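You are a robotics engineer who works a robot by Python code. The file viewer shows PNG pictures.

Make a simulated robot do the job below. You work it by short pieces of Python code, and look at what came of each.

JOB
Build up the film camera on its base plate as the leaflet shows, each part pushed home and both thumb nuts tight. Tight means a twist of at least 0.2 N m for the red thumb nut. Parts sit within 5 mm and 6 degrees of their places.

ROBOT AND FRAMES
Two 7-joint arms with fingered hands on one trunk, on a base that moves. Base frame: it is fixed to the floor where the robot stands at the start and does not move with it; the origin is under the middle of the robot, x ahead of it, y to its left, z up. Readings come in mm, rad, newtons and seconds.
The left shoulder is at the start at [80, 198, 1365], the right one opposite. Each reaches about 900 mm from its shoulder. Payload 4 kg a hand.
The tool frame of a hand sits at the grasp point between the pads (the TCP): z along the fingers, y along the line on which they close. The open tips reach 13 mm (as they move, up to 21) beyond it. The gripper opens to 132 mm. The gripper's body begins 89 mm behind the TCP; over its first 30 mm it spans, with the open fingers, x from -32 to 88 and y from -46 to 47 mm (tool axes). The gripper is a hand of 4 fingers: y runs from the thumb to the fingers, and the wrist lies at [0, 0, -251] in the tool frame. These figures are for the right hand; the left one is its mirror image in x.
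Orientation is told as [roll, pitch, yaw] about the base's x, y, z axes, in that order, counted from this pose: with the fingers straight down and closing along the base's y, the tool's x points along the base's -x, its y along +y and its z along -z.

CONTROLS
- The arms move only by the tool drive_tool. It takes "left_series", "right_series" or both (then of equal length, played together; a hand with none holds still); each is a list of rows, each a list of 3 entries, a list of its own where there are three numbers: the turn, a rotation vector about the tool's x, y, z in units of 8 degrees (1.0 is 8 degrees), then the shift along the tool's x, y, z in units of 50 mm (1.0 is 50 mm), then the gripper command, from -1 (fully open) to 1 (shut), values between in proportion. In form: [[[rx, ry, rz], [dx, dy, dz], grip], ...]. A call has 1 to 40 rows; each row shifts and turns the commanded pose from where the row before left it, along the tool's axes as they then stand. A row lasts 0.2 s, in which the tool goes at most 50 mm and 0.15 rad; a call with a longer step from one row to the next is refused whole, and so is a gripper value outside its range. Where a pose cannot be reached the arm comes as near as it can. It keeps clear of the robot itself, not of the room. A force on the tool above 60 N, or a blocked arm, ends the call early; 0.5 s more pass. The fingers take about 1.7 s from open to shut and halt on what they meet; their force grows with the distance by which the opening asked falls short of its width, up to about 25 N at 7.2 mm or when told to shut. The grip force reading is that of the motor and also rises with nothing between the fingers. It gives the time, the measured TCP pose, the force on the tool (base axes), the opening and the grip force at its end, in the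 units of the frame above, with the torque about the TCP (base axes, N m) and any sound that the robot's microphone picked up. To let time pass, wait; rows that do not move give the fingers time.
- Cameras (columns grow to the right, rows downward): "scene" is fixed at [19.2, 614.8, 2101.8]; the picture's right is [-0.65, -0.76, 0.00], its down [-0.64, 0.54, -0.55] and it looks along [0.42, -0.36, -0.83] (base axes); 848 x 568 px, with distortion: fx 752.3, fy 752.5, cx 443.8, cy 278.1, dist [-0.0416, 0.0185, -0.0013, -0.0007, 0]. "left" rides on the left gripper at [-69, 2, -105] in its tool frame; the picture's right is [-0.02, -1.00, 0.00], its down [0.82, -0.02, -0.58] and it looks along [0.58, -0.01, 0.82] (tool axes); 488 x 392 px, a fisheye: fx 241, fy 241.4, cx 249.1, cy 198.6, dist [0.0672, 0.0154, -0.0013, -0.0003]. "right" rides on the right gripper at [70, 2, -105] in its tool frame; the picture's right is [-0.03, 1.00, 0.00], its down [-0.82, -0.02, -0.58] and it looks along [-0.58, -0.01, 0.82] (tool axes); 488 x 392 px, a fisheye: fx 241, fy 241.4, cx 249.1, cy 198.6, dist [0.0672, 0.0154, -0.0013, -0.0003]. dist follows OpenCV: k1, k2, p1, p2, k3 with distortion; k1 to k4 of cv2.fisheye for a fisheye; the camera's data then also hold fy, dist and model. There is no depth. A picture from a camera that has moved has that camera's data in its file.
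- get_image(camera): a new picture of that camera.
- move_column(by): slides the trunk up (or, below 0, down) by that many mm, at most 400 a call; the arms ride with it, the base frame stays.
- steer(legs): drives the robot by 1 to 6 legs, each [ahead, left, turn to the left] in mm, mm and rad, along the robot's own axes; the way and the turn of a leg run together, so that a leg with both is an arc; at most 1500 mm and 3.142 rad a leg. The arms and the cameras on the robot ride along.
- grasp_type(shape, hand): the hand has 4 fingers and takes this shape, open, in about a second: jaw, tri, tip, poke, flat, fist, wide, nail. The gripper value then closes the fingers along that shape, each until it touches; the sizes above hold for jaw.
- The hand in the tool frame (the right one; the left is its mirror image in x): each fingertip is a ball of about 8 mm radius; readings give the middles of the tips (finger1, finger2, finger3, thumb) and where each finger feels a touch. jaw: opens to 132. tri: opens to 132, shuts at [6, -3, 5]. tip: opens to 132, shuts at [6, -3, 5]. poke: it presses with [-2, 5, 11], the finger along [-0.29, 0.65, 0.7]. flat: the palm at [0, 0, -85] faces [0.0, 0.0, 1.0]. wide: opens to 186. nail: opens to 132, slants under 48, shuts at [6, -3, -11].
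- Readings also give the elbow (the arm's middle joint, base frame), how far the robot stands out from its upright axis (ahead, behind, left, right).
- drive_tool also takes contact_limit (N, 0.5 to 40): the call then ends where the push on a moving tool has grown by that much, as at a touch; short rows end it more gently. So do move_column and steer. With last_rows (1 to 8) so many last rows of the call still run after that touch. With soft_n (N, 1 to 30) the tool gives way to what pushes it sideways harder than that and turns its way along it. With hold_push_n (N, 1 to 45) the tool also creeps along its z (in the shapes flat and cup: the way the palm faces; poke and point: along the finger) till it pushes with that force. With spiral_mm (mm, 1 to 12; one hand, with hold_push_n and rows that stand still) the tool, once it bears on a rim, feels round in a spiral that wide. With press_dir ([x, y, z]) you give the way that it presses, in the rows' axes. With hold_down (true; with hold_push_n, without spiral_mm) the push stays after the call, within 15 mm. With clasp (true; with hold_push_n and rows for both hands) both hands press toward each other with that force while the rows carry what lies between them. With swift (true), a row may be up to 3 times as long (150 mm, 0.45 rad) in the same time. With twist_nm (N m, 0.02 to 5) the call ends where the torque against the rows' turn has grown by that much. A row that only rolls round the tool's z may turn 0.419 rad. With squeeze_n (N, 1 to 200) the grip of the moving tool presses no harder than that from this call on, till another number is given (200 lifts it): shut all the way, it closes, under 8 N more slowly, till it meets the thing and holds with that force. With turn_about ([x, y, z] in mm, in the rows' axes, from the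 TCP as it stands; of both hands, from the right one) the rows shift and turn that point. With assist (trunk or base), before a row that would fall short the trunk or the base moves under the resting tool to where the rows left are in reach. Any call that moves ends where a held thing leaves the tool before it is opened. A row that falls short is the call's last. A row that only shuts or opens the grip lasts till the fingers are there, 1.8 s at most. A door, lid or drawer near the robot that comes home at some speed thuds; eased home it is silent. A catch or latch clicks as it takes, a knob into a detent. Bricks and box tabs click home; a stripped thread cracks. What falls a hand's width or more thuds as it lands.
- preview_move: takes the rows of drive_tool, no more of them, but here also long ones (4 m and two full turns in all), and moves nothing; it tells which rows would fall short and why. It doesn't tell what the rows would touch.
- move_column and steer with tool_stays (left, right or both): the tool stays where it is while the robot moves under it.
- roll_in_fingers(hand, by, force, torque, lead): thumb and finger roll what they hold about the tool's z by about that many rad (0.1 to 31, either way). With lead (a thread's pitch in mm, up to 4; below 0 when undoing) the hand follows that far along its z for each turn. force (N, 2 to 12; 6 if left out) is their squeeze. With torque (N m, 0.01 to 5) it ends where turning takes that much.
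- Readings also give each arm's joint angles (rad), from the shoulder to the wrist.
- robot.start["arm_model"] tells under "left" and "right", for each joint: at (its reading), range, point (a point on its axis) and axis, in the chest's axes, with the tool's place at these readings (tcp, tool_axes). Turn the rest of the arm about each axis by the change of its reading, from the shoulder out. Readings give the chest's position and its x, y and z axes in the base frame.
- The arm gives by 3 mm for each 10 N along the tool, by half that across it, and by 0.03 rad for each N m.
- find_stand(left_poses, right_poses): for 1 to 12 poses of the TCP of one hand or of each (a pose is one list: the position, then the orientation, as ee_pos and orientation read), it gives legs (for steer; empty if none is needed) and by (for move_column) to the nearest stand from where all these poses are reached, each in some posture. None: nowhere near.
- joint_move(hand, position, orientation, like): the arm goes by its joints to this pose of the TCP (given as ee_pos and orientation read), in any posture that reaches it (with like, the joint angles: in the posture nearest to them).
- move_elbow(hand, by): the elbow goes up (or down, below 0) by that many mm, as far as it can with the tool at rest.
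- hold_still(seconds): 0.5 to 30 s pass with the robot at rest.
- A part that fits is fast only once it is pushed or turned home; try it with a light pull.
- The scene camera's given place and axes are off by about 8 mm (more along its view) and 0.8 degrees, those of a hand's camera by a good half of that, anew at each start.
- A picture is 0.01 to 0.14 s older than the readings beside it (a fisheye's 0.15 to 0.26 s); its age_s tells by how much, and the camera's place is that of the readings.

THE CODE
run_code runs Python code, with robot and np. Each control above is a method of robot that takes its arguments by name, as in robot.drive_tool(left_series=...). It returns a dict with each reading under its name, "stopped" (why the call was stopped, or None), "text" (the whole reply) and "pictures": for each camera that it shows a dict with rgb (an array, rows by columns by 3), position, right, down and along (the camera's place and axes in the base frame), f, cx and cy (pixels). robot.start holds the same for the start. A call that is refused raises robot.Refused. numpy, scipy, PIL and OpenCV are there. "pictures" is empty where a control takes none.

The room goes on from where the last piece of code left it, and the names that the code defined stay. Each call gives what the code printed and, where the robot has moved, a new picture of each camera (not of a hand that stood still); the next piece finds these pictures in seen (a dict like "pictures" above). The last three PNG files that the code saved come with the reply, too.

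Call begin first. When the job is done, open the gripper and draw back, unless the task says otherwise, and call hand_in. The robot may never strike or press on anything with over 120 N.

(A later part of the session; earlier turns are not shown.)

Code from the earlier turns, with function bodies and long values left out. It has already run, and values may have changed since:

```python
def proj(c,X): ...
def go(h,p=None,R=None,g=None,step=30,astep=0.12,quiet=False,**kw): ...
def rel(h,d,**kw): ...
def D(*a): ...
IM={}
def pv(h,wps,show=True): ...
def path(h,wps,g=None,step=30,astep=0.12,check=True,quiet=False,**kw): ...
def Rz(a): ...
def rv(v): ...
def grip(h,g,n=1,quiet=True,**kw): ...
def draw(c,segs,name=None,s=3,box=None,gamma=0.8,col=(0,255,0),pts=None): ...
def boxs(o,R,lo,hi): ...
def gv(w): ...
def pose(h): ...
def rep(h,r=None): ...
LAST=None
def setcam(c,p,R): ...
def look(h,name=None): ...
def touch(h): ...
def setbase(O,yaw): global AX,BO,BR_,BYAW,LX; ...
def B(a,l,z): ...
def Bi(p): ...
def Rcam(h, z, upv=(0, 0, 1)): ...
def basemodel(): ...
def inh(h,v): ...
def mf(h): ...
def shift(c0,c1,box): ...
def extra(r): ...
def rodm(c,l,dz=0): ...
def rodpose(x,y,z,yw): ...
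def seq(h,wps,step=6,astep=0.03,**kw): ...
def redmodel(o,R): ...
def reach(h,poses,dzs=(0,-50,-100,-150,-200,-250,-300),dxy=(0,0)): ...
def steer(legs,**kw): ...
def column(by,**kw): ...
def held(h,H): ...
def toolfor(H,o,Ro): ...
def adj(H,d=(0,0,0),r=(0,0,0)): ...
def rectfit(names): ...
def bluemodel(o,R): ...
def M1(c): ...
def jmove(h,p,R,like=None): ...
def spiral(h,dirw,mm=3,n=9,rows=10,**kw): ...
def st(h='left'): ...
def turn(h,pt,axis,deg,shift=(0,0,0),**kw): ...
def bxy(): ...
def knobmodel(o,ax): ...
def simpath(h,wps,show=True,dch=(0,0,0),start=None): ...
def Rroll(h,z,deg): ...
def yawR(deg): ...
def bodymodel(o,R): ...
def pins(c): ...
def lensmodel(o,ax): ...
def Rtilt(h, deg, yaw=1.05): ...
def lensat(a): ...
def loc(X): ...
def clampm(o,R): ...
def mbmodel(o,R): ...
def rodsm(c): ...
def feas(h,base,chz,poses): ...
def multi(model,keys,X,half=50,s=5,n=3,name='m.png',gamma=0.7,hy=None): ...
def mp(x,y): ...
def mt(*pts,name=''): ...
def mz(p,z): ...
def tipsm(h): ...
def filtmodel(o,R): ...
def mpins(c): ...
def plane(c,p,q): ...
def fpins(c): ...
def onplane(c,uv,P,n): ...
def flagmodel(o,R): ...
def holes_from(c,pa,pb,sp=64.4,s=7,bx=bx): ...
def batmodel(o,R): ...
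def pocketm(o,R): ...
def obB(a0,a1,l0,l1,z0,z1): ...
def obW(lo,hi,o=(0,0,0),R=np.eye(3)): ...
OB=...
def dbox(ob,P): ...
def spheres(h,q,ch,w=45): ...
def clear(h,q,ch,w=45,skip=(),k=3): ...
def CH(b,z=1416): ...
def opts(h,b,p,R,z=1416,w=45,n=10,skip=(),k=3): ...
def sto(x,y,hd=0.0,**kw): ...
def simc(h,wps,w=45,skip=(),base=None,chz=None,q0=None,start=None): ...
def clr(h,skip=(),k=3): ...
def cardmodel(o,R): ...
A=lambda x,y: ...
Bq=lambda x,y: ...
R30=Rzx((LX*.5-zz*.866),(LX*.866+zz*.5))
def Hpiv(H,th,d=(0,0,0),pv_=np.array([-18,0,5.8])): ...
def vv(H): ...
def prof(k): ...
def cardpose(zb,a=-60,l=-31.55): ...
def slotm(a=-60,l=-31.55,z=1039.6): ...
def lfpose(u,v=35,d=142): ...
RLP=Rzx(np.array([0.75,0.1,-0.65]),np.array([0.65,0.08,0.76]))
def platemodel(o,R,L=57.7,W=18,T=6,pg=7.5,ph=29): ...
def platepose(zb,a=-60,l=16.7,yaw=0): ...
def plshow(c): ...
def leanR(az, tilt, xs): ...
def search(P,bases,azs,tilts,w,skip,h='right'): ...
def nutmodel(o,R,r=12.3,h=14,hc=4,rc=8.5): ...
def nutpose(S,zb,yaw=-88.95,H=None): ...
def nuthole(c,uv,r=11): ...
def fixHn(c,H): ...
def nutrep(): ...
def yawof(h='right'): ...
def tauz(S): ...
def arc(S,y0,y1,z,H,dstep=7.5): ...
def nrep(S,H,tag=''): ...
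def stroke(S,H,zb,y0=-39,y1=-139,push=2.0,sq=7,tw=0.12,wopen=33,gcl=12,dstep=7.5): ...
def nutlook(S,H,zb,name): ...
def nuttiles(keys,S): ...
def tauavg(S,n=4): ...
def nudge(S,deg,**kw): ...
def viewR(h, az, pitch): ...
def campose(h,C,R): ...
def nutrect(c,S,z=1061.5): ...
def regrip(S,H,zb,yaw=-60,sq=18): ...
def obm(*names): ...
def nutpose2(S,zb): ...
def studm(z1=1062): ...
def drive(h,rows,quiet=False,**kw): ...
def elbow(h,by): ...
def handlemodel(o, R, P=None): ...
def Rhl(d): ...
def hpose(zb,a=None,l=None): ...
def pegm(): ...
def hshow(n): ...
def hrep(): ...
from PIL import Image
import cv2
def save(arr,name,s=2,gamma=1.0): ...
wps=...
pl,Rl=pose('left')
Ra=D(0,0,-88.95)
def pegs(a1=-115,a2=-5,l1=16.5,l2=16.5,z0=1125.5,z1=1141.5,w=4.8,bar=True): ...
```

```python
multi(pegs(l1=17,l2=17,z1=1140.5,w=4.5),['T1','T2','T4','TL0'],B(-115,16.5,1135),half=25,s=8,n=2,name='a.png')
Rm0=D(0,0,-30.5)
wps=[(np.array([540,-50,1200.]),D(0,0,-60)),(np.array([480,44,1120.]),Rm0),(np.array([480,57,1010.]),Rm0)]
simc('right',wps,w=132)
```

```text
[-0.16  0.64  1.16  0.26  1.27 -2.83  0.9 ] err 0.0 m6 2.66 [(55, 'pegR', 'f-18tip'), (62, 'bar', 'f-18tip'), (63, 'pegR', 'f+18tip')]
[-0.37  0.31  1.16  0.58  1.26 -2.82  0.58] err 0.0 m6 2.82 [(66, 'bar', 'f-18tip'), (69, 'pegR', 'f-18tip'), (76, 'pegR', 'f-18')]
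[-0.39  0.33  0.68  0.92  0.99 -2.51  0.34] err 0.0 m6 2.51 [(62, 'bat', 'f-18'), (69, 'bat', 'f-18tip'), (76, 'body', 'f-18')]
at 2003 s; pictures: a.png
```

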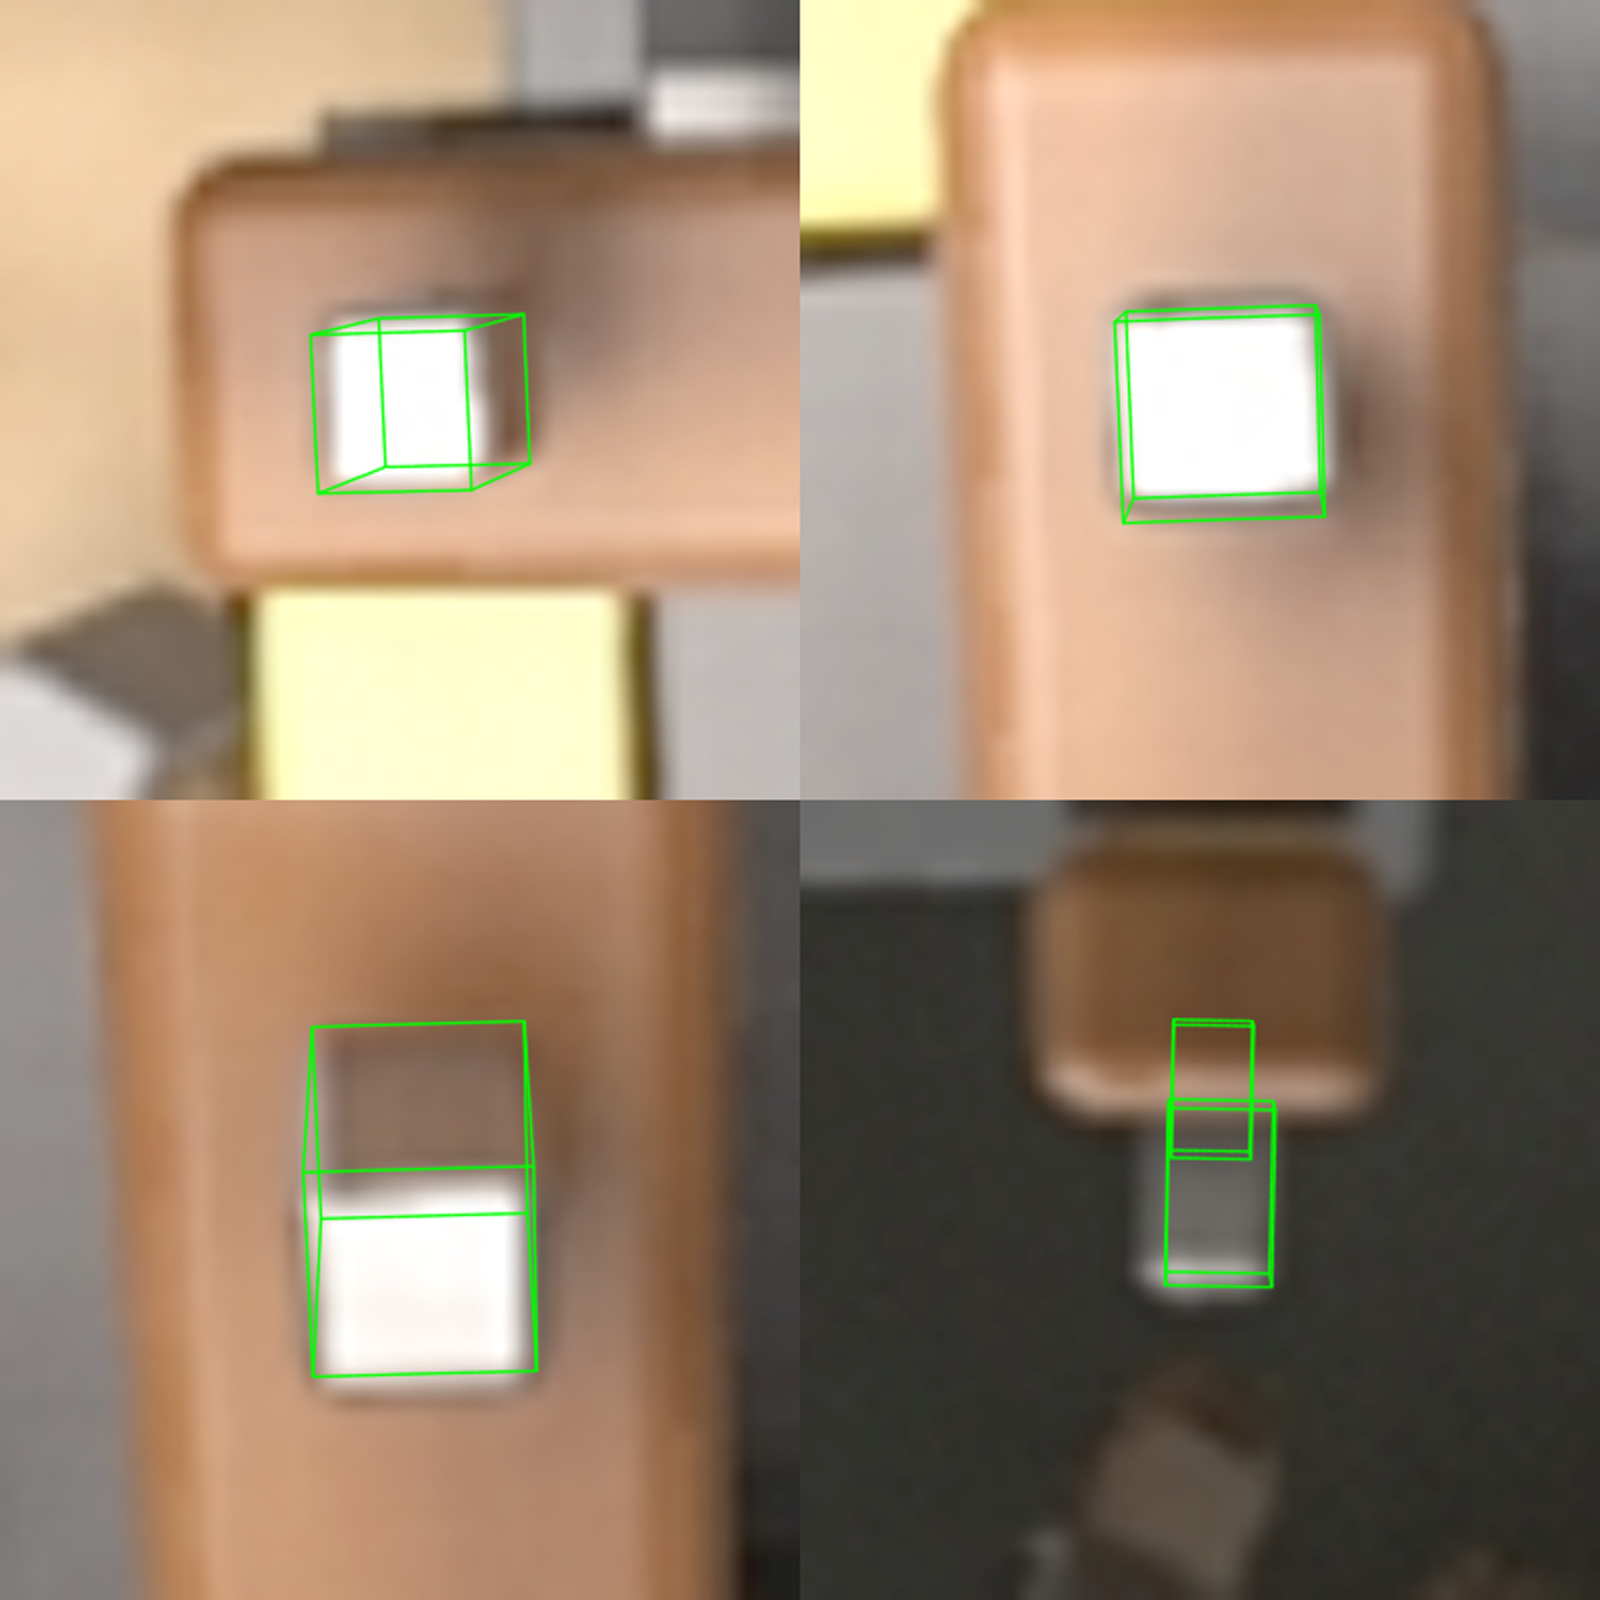

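```python
PR=B(-114.6,17.1,1140.8); PF=B(-5.2,17.0,1140.8)
path('right',wps); look('right','M0')
wps2=[(np.array([450,-20,1000.]),D(0,0,30))]
simc('right',wps2,w=132)
save(IM['M0']['rgb'],'b.png',3,0.6)
```

```text
right t 2007.3 p [ 480.2   57.3 1010. ] z [-0.001, -0.003, -1.0] x [-0.858, 0.514, -0.001] F [-0.7  0.6 -0.8] T [0.05 0.02 0.01] open 131.4 gf 0.0 stop None
[-0.26  0.01  0.99  0.9   0.93 -2.43 -0.91] err 0.0 m6 2.27 [(17, 'body', 'f-18'), (18, 'body', 'f-18tip'), (24, 'bat', 'f-18')]
at 2008 s; pictures: scene, right, b.png
```

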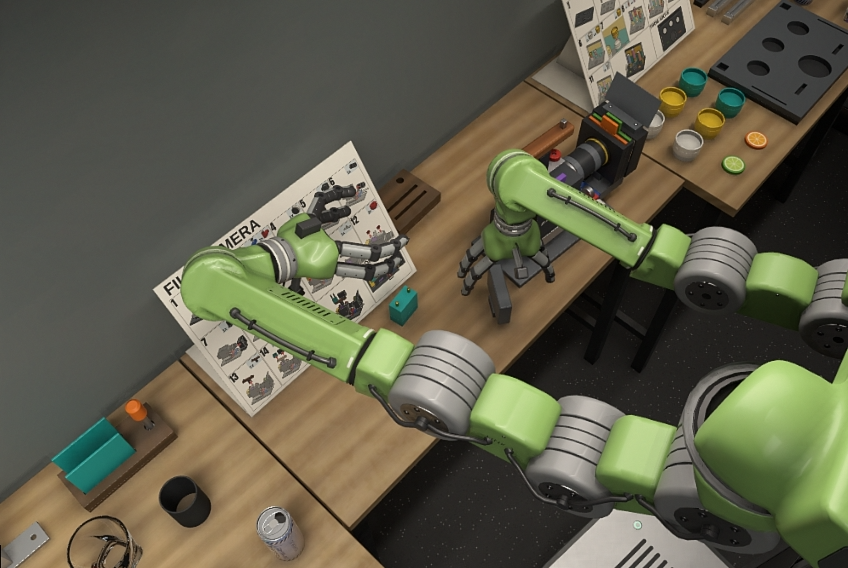

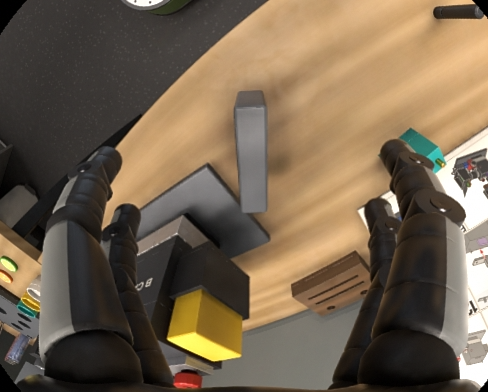

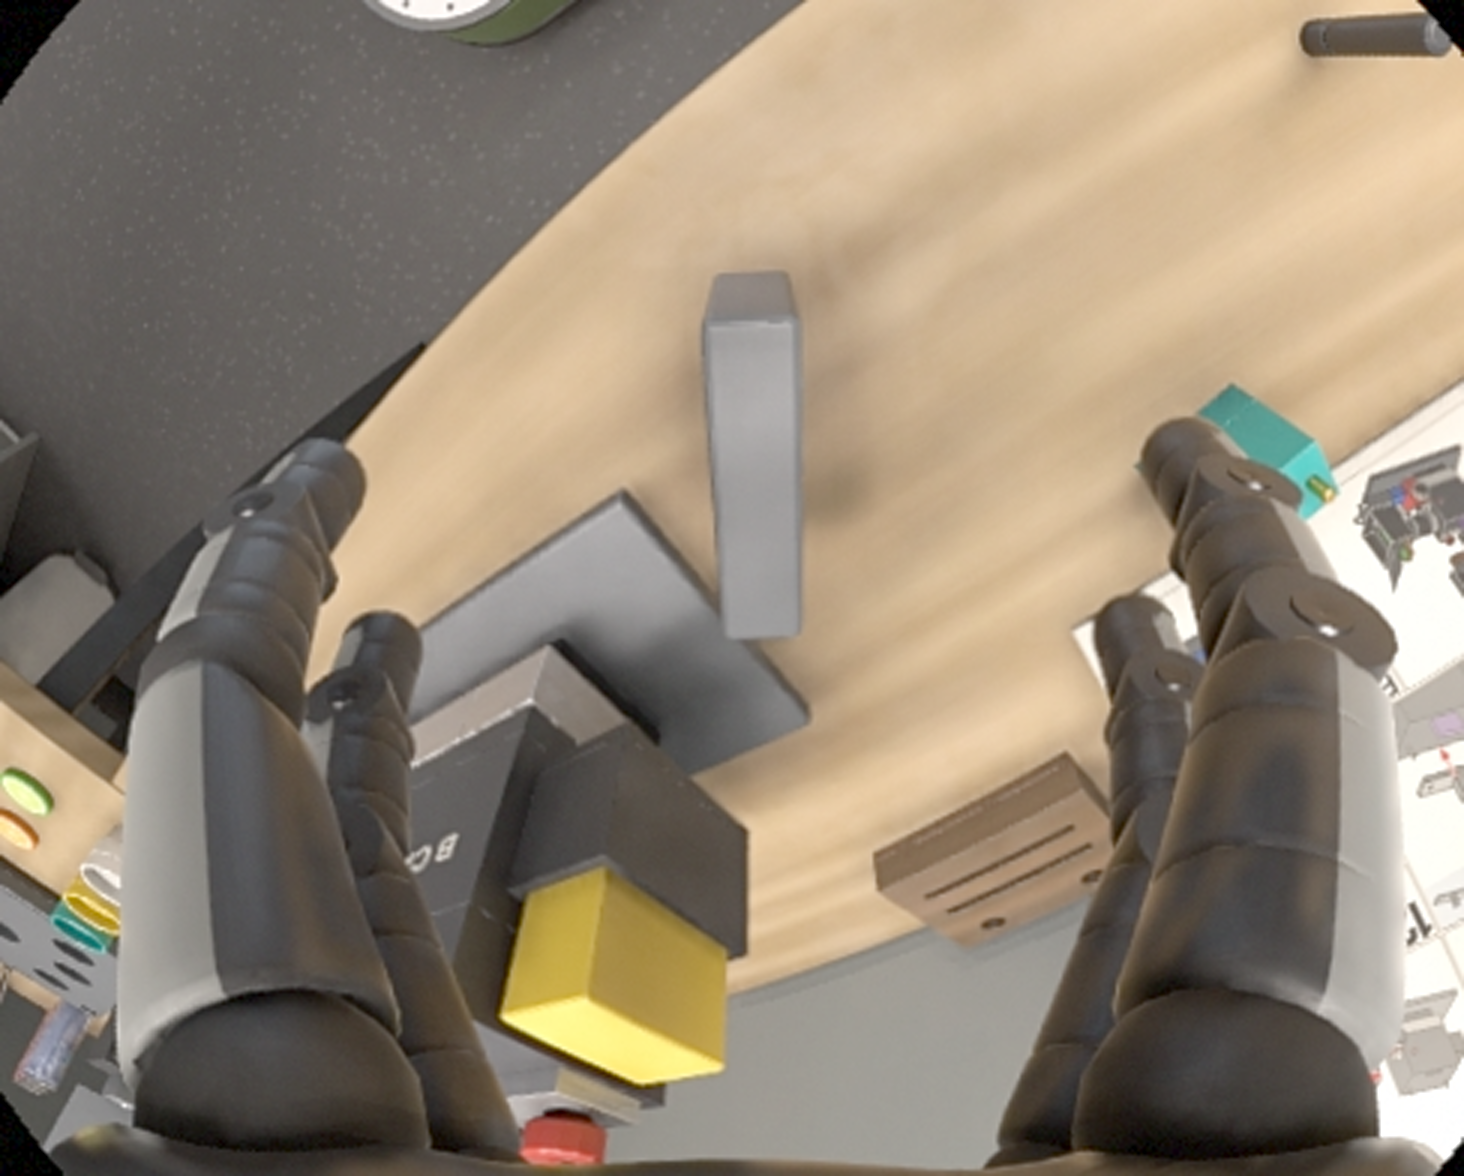

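```python
grip('right',gv(90),1)
w1=[(np.array([440,-5,1000.]),D(0,0,30))]
w2=[(np.array([470,60,1020.]),D(0,0,-40)),(np.array([520,130,1000.]),D(0,0,-110))]
simc('right',w1+w2,w=90)
```

```text
[-0.3  -0.02  1.01  0.91  0.94 -2.43 -0.87] err 0.0 m6 2.27 [(35, 'body', 'f-18'), (37, 'bat', 'f-18'), (44, 'body', 'f-18tip')]
[-0.4   0.18  1.08  0.54  0.82 -2.27  0.34] err 0.0 m6 2.27 [(38, 'body', 'f-18'), (39, 'bat', 'f-18'), (46, 'bat', 'f-18tip')]
[-0.48  0.67  0.7   0.2   0.61 -1.91  1.44] err 0.0 m6 1.91 [(54, 'mon', 'f-18tip'), (64, 'mon', 'f+18tip'), (70, 'teal', 'f+18tip')]
at 2009 s; pictures: scene, right
```

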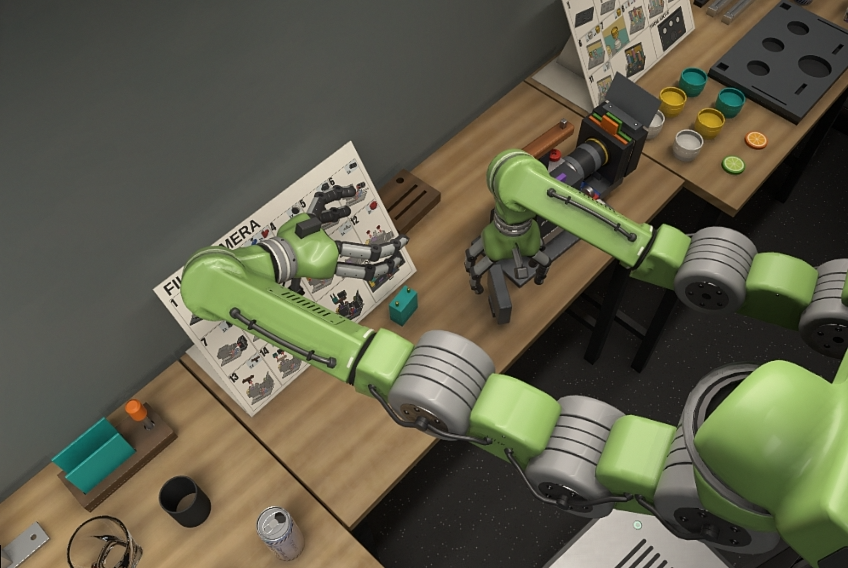

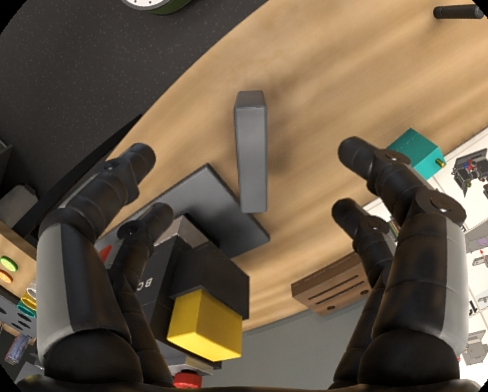

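```python
path('right',w1); look('right','M1')
path('right',[(np.array([465,55,1020.]),D(0,0,-40)),(np.array([515,120,985.]),D(0,0,-110))]); look('right','M2')
save(IM['M1']['rgb'],'a.png',3,0.6);save(IM['M2']['rgb'],'b.png',3,0.6)
```

```text
right t 2011.5 p [ 440.4   -5.3 1000. ] z [0.003, 0.002, -1.0] x [-0.86, -0.51, -0.004] F [0.  0.3 0.7] T [ 0.    0.01 -0.04] open 89.8 gf 0.0 stop None
right t 2017.0 p [515.7 119.3 984.4] z [-0.002, -0.002, -1.0] x [0.344, 0.939, -0.002] F [-0.6  0.1 -0.9] T [-0.01 -0.01 -0.01] open 89.8 gf 0.0 stop None
at 2018 s; pictures: scene, right, a.png, b.png
```

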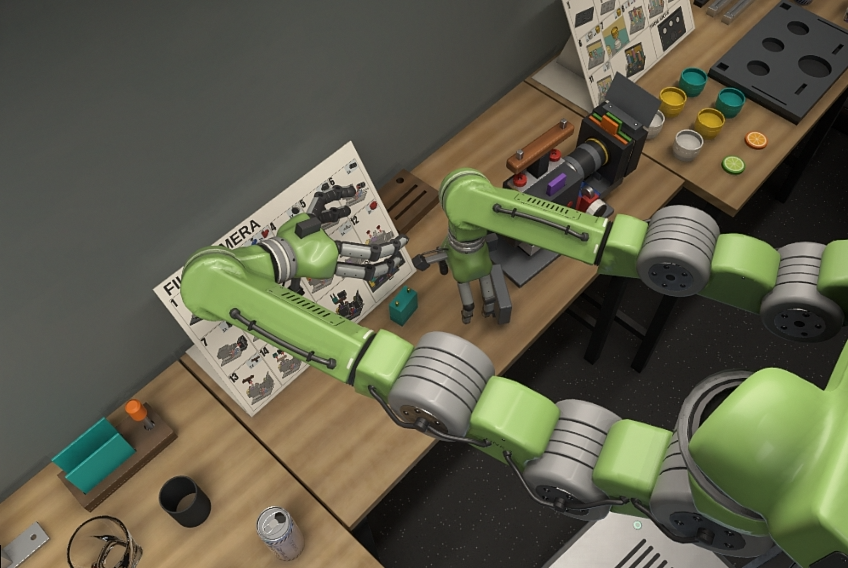

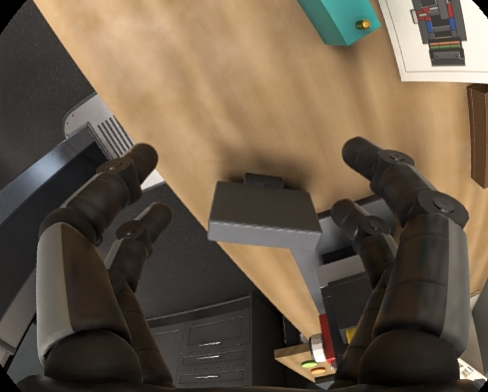

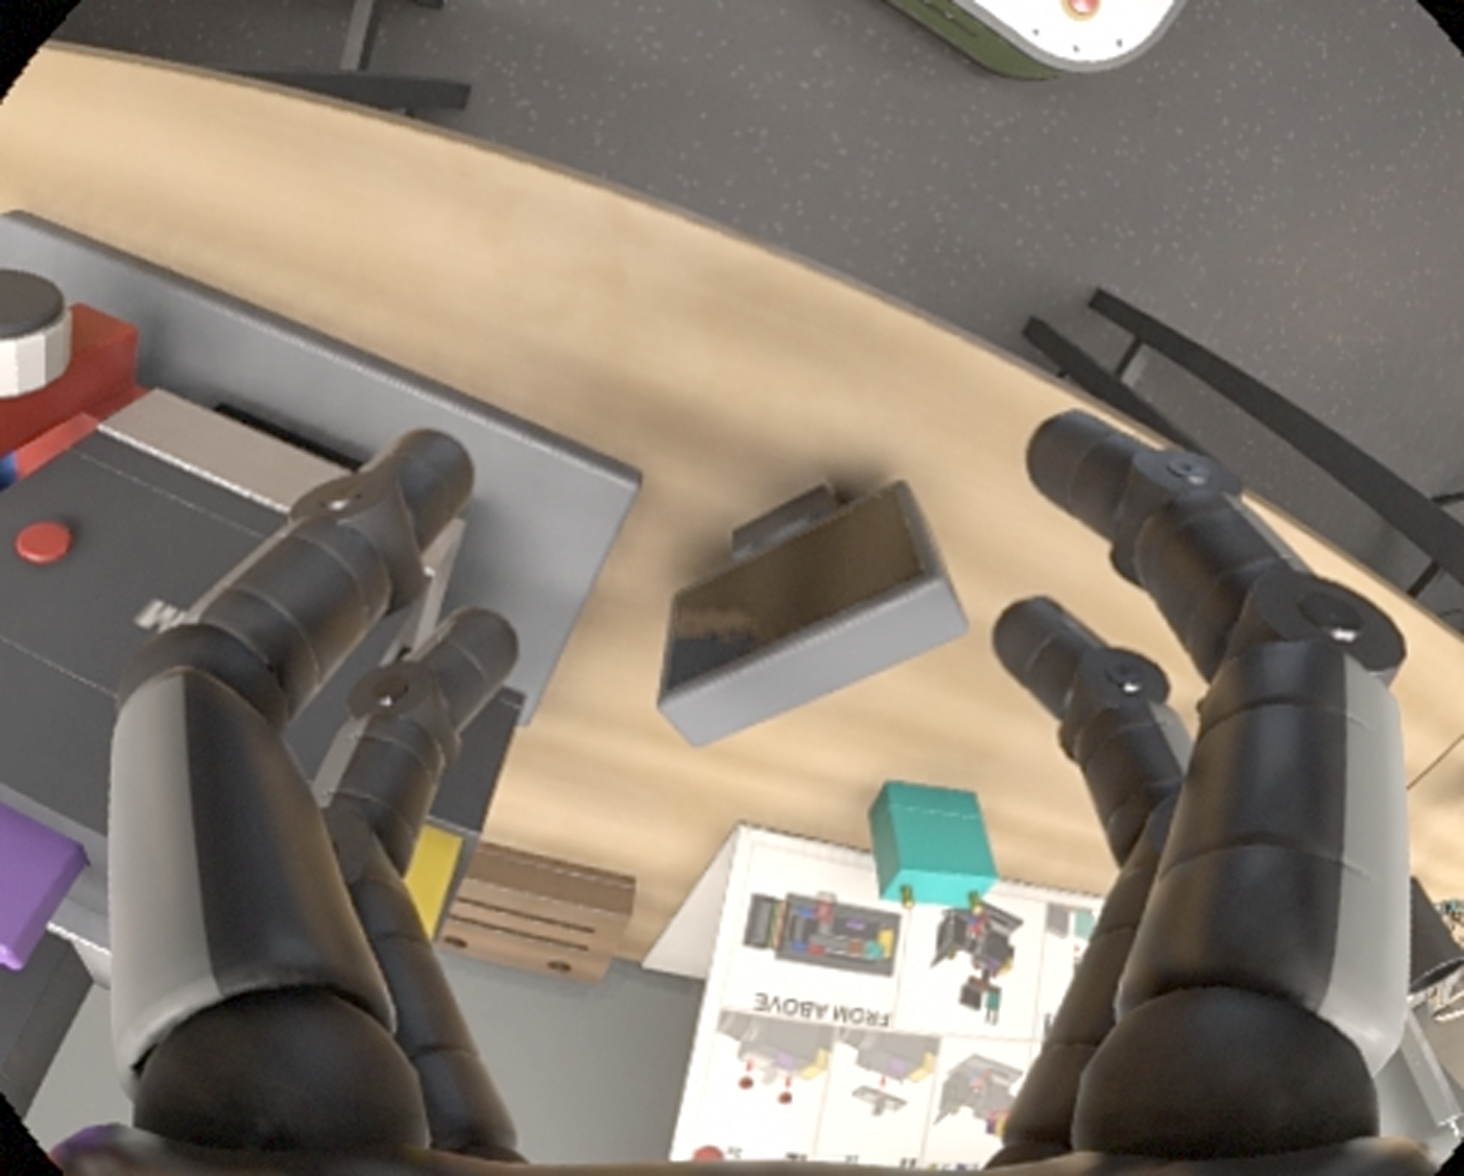

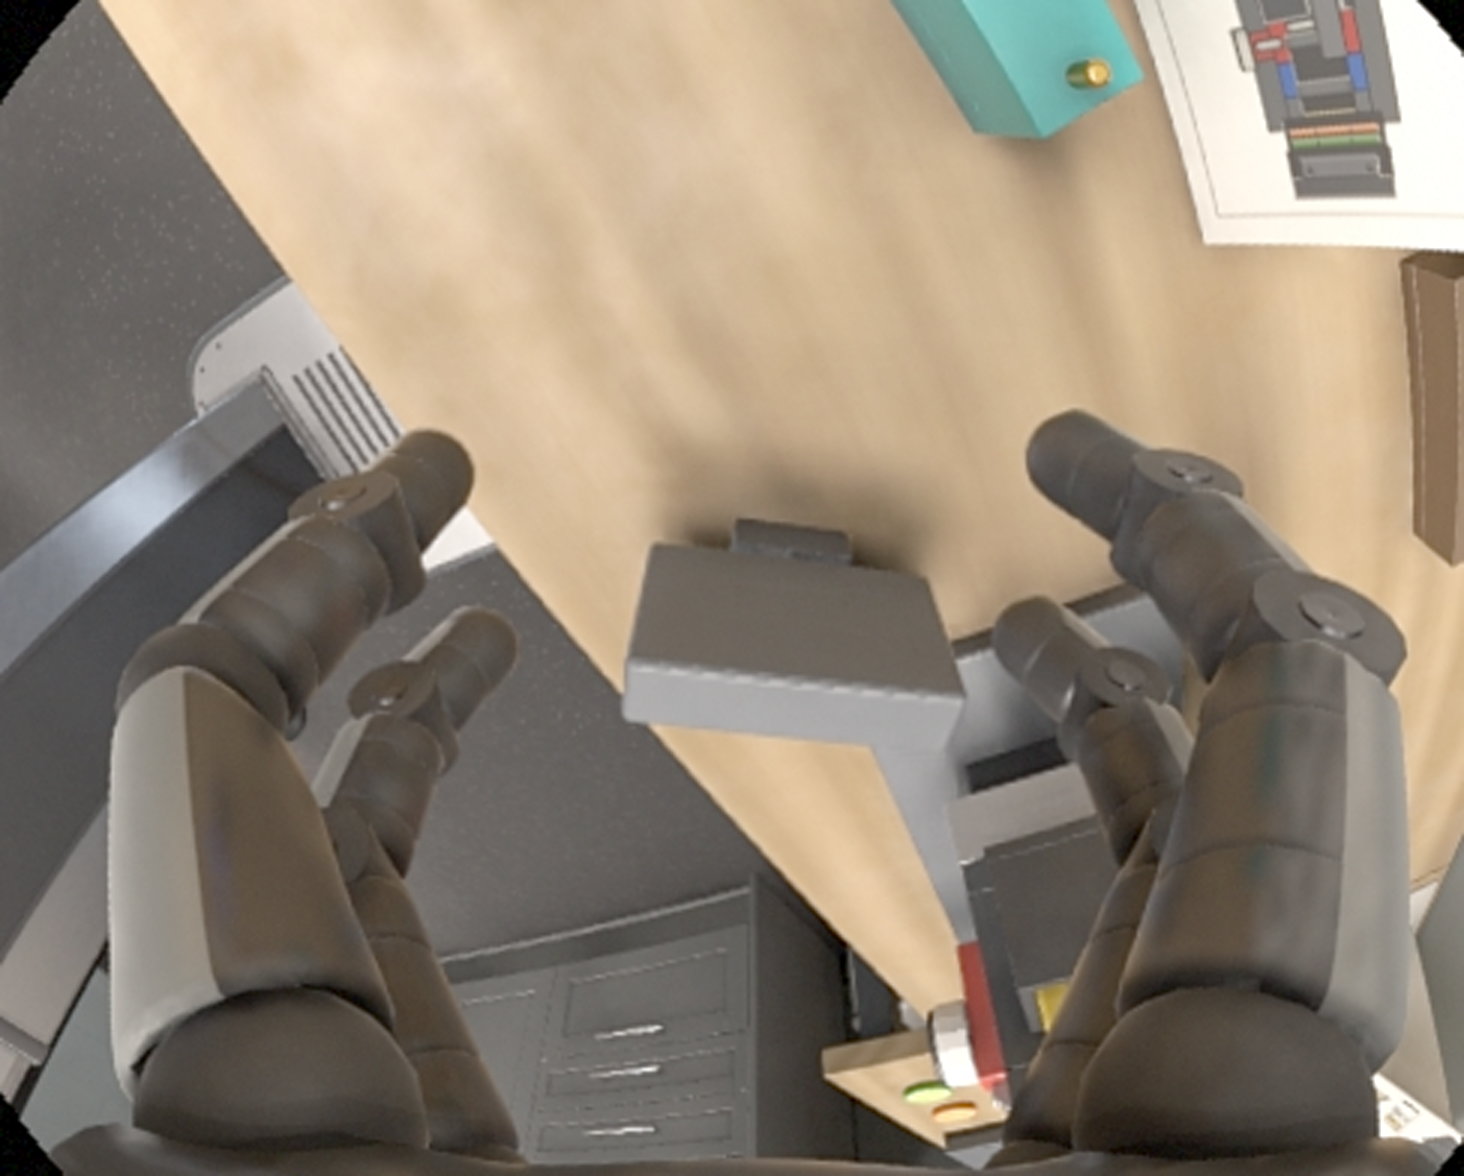

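```python
from scipy.optimize import least_squares
# local frame: u along dir(-30.5), v = +90deg (back side), 
def monpts(x):
    cx,cy,yaw,L,W,zt,zb,fl,fw,fu=x
    R=Rz(yaw) if False else np.array([[np.cos(yaw),-np.sin(yaw),0],[np.sin(yaw),np.cos(yaw),0],[0,0,1]])
    f=lambda u,v,z: np.array([cx,cy,0])+R@np.array([u,v,z])
    return {'t+s':f(L,-W,zt),'t+b':f(L,W,zt),'t-b':f(-L,W,zt),'t-s':f(-L,-W,zt),'b+s':f(L,-W,zb),'b-s':f(-L,-W,zb),'b+b':f(L,W,zb),'b-b':f(-L,W,zb),
     'f+s':f(fu+fl,-fw,860.8),'f-s':f(fu-fl,-fw,860.8),'f+b':f(fu+fl,fw,860.8),'f-b':f(fu-fl,fw,860.8)}
obs={'M1':{'t+s':(658,706),'t+b':(697,746),'t-b':(968,630),'t-s':(945,577),'b+s':(674,592),'b-s':(904,480),'f+s':(733,535),'f-s':(827,484)},
'M2':{'t-b':(626,660),'t-s':(623,717),'t+b':(964,696),'t+s':(948,750),'b-b':(652,545),'b+b':(927,578),'f-b':(736,519),'f+b':(849,532)},
'M0':{'t-s':(705,321),'t-b':(801,319),'t+s':(726,638),'t+b':(801,636),'b-s':(715,274),'b-b':(788,271)}}
def res(x):
    P=monpts(x); r=[]
    for k,o in obs.items():
        for n,uv in o.items():
            r+=list(np.ravel(proj(IM[k],P[n]))-((np.array(uv)+0.5)/3-0.5))
    return np.array(r)
s=least_squares(res,[502,44.5,np.radians(-30.5),46,10,942,880,20,10,0])
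print(s.x.round(2),np.degrees(s.x[2]),np.abs(s.fun).max(),s.fun.std())
xm=s.x
def RZ(a): return np.array([[np.cos(a),-np.sin(a),0],[np.sin(a),np.cos(a),0],[0,0,1.]])
def monmodel(o,R):
    cx,cy,yaw,L,W,zt,zb,fl,fw,fu=xm
    return boxs(o,R,[-L,-W,zb-860.8],[L,W,zt-860.8])+boxs(o,R,[fu-fl,-fw,0],[fu+fl,fw,zb-860.8])
Om=np.array([xm[0],xm[1],860.8]); Rm=RZ(xm[2])
multi(monmodel(Om,Rm),['M0','M1','M2','T1'],Om+[0,0,45],half=70,s=5,n=2,name='a.png',gamma=0.6)
```

```text
[499.5   45.75  -0.53  47.12  10.93 938.65 879.53  20.4   13.17   0.2 ] -30.55944161634875 2.2667861817778316 0.8163118309157408
at 2018 s; pictures: none, as the robot has not moved
```

```python
multi(monmodel(Om,Rm),['M0','M1','M2','T1'],Om+[0,0,45],half=70,s=3,n=2,name='a.png',gamma=0.6)
print(Image.open('a.png').size)
```

```text
(1680, 1680)
at 2018 s; pictures: a.png
```

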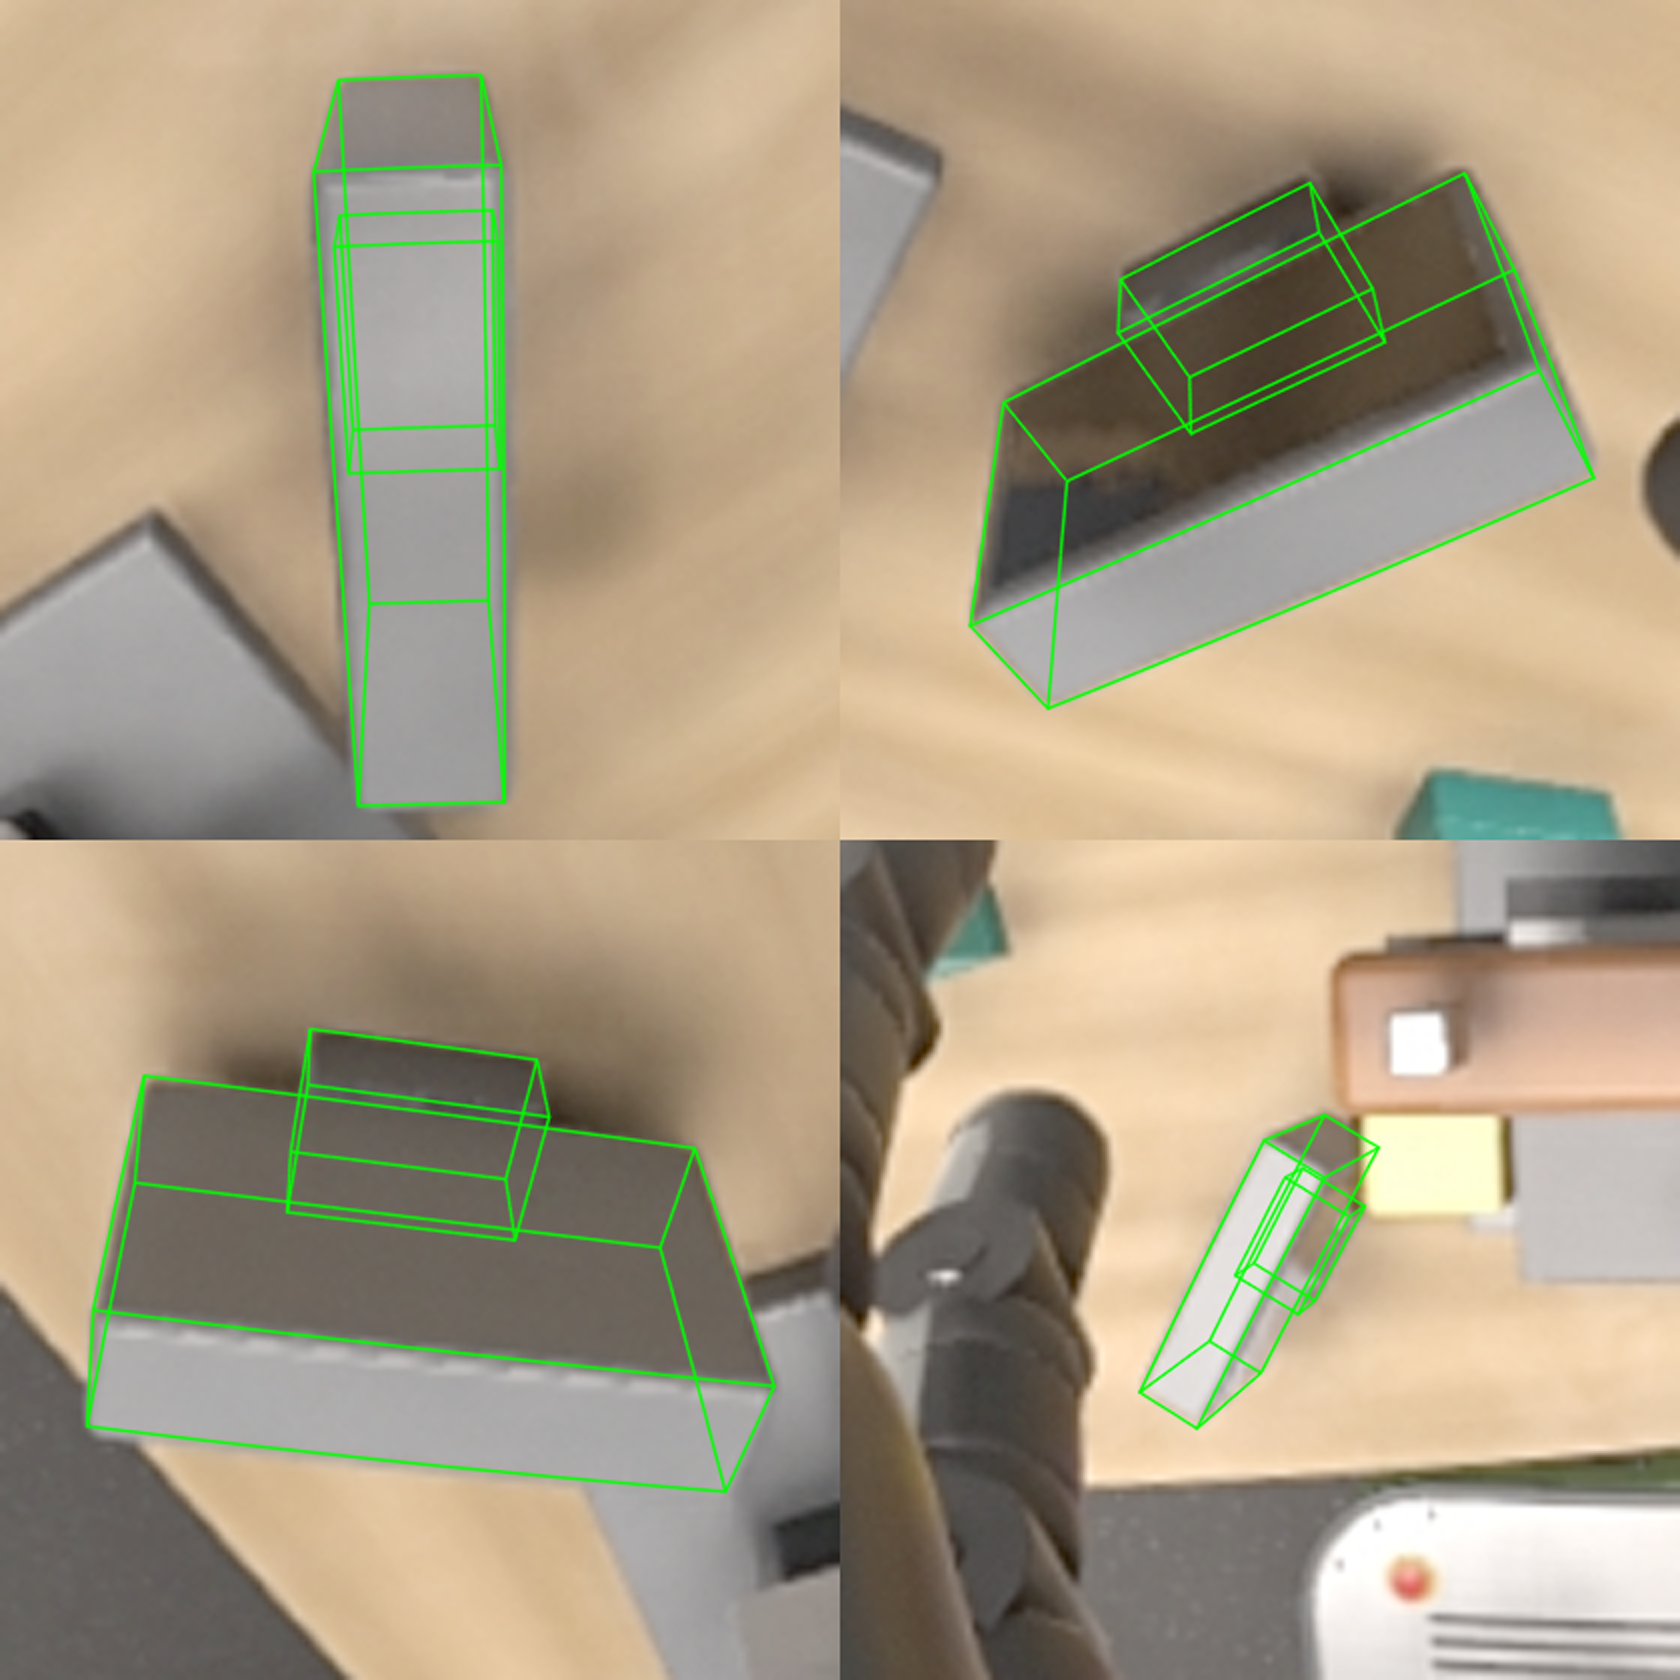

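```python
Rg=D(0,0,np.degrees(xm[2]))
pg=np.array([xm[0],xm[1],920.])
OB['mon']=(np.array([xm[0],xm[1],0]),Rm,np.array([-47,-11,860.]),np.array([47,11,939.]))
simc('right',[(np.array([505,70,1010.]),D(0,0,-50)),(pg+[0,0,60],Rg),(pg,Rg)],w=56)
path('right',[(np.array([505,70,1010.]),D(0,0,-50)),(pg+[0,0,60],Rg)],g=gv(56))
go('right',pg+[0,0,25],Rg); look('right','M3')
go('right',pg,Rg,step=6,contact_limit=3); look('right','M4')
multi(monmodel(Om,Rm),['M3','M4'],Om+[0,0,55],half=70,s=3,n=2,name='a.png',gamma=0.6)
```

```text
[-0.4   0.38  0.95  0.42  0.76 -2.18  0.46] err 0.0 m6 1.96 [(42, 'mon', 'f-18tip'), (51, 'mon', 'f+18tip'), (57, 'mon', 'f-18')]
[-0.36  0.3   0.9   0.54  0.75 -2.16  0.07] err 0.0 m6 2.16 [(35, 'bat', 'f-18'), (36, 'mon', 'f+18tip'), (36, 'mon', 'f-18tip')]
[-0.36  0.34  0.72  0.55  0.65 -1.97 -0.04] err 0.0 m6 1.97 [(17, 'mon', 'f+18tip'), (17, 'mon', 'f-18tip'), (23, 'mon', 'f+18')]
right t 2020.4 p [499.5  45.8 980.3] z [-0.0, 0.002, -1.0] x [-0.862, 0.508, 0.001] F [ 0.6  0.4 -0.4] T [0.01 0.01 0.02] open 55.8 gf 0.0 stop None
right t 2021.2 p [499.7  46.  945.2] z [-0.0, 0.001, -1.0] x [-0.861, 0.508, 0.001] F [-0.4 -0.6  0.2] T [-0.01  0.    0.02] open 55.6 gf 0.0 stop None
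right t 2023.1 p [499.4  45.9 919.9] z [-0.0, 0.0, -1.0] x [-0.861, 0.509, 0.0] F [-0.3  0.4 -0.7] T [0.   0.02 0.02] open 55.6 gf 0.1 stop None
at 2024 s; pictures: scene, right, a.png
```

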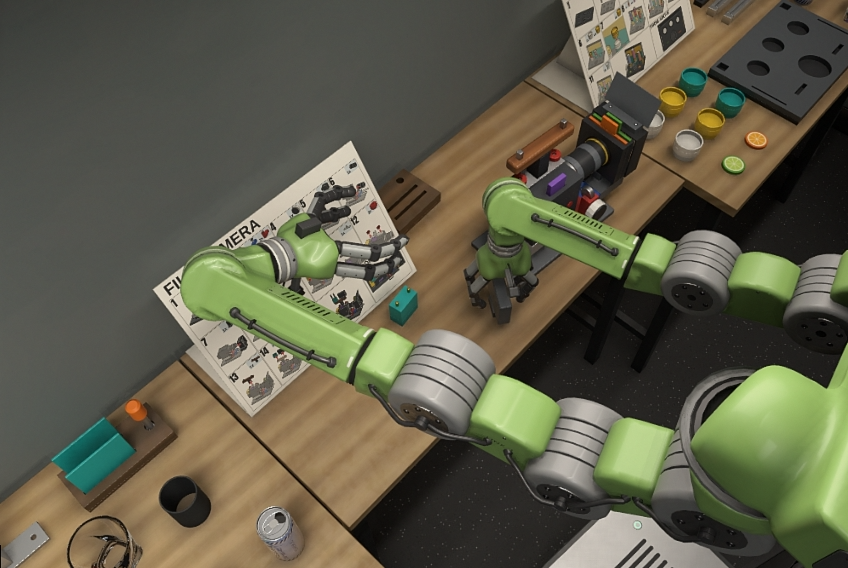

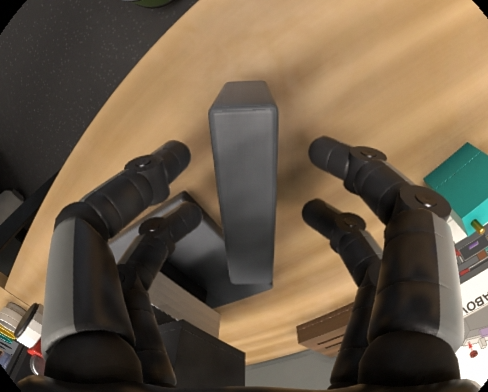

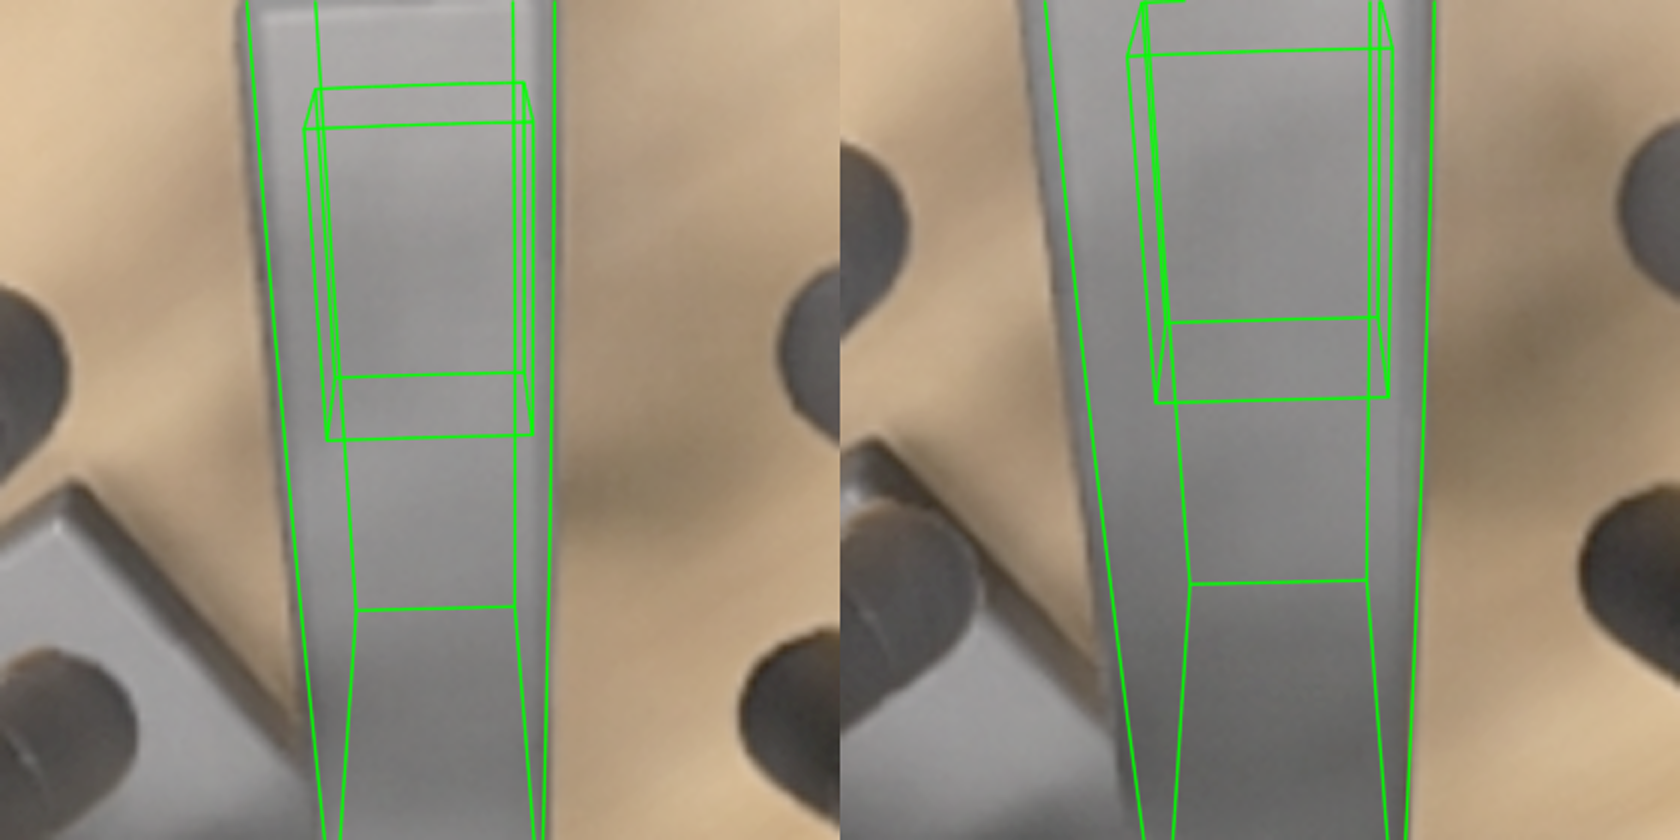

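```python
go('right',pg-0.5*Rg[:,1],Rg)
grip('right',gv(32),1)
grip('right',1,3,squeeze_n=14)
print(LAST.get('right_opening'), LAST.get('right_fingertips'))
look('right','M5')
p,R=pose('right'); Hm=(R.T@(Om-p),R.T@Rm); print(p,Hm)
rel('right',[0,0,15],step=5); look('right','M6')
o,Ro=held('right',Hm)
def two(keys,models,name='a.png',box=(170,50,330,320),s=5,gamma=0.6):
    ims=[]
    for k,m in zip(keys,models):
        draw(IM[k],m,'tmp_.png',s=s,box=box,gamma=gamma); ims.append(np.array(Image.open('tmp_.png').convert('RGB')))
    Image.fromarray(np.hstack(ims)).save(name)
    import os; os.remove('tmp_.png')
two(['M5','M6'],[monmodel(Om,Rm),monmodel(o,Ro)])
```

```text
right t 2023.9 p [499.2  45.5 919.9] z [-0.0, 0.0, -1.0] x [-0.861, 0.509, 0.0] F [-0.6  0.7  0.4] T [0.04 0.01 0.  ] open 55.6 gf 0.0 stop None
21.6 [[18.3, 17.6, 4.8], [-18.3, 16.8, 4.4], [-18.3, -17.2, 3.8], [18.3, -16.6, 4.2]]
[499.14  45.74 919.79] (array([-0.3 ,  0.2 , 58.99]), array([[-1.,  0., -0.],
       [ 0.,  1., -0.],
       [ 0., -0., -1.]]))
right t 2028.1 p [499.   45.5 934.8] z [0.0, -0.0, -1.0] x [-0.861, 0.509, -0.0] F [ 0.3 -1.  -2.2] T [ 0.02 -0.02 -0.02] open 21.5 gf 13.8 stop None
at 2029 s; pictures: scene, right
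```

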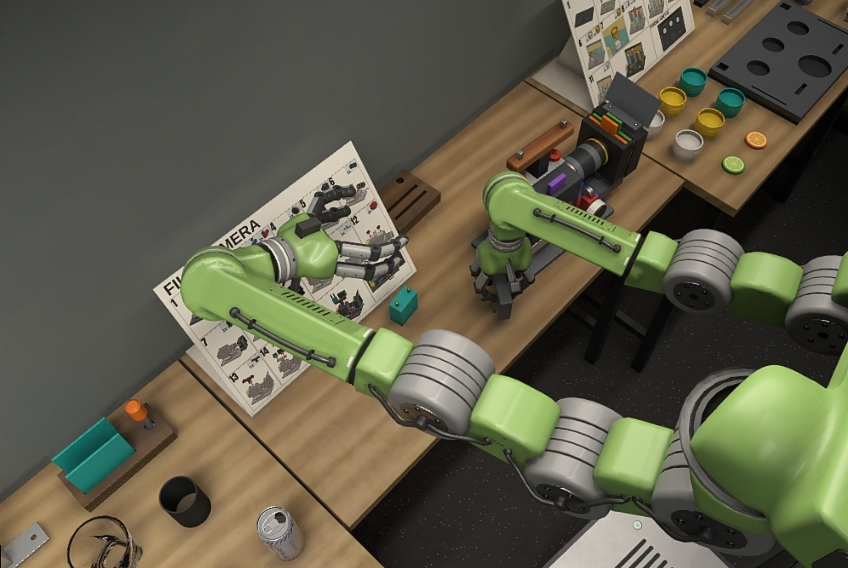

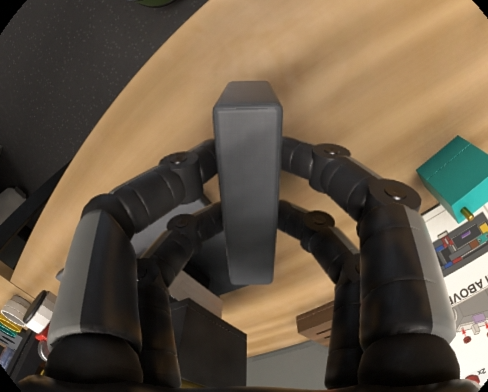

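```python
print(Image.open('a.png').size)
def two(keys,models,name='a.png',box=(190,60,310,300),s=5,gamma=0.6):
    ims=[]
    for k,m in zip(keys,models):
        c=IM[k]; x0,y0,x1,y1=box
        a=(255*(c['rgb'][y0:y1,x0:x1]/255.)**gamma).astype(np.uint8)
        a=np.ascontiguousarray(cv2.resize(a,None,fx=s,fy=s,interpolation=cv2.INTER_CUBIC))
        for sg in m:
            P=np.array([np.ravel(proj(c,sg[0]+(np.array(sg[1])-sg[0])*t)) for t in np.linspace(0,1,8)])
            P=((P-[x0,y0]+0.5)*s-0.5)
            cv2.polylines(a,[np.round(P*16).astype(np.int32)],False,(0,255,0),1,cv2.LINE_AA,4)
        ims.append(a)
    Image.fromarray(np.hstack(ims)).save(name)
two(['M4','M5','M6'],[monmodel(Om,Rm),monmodel(Om,Rm),monmodel(o,Ro)])
```

```text
(3200, 2700)
at 2029 s; pictures: a.png
```

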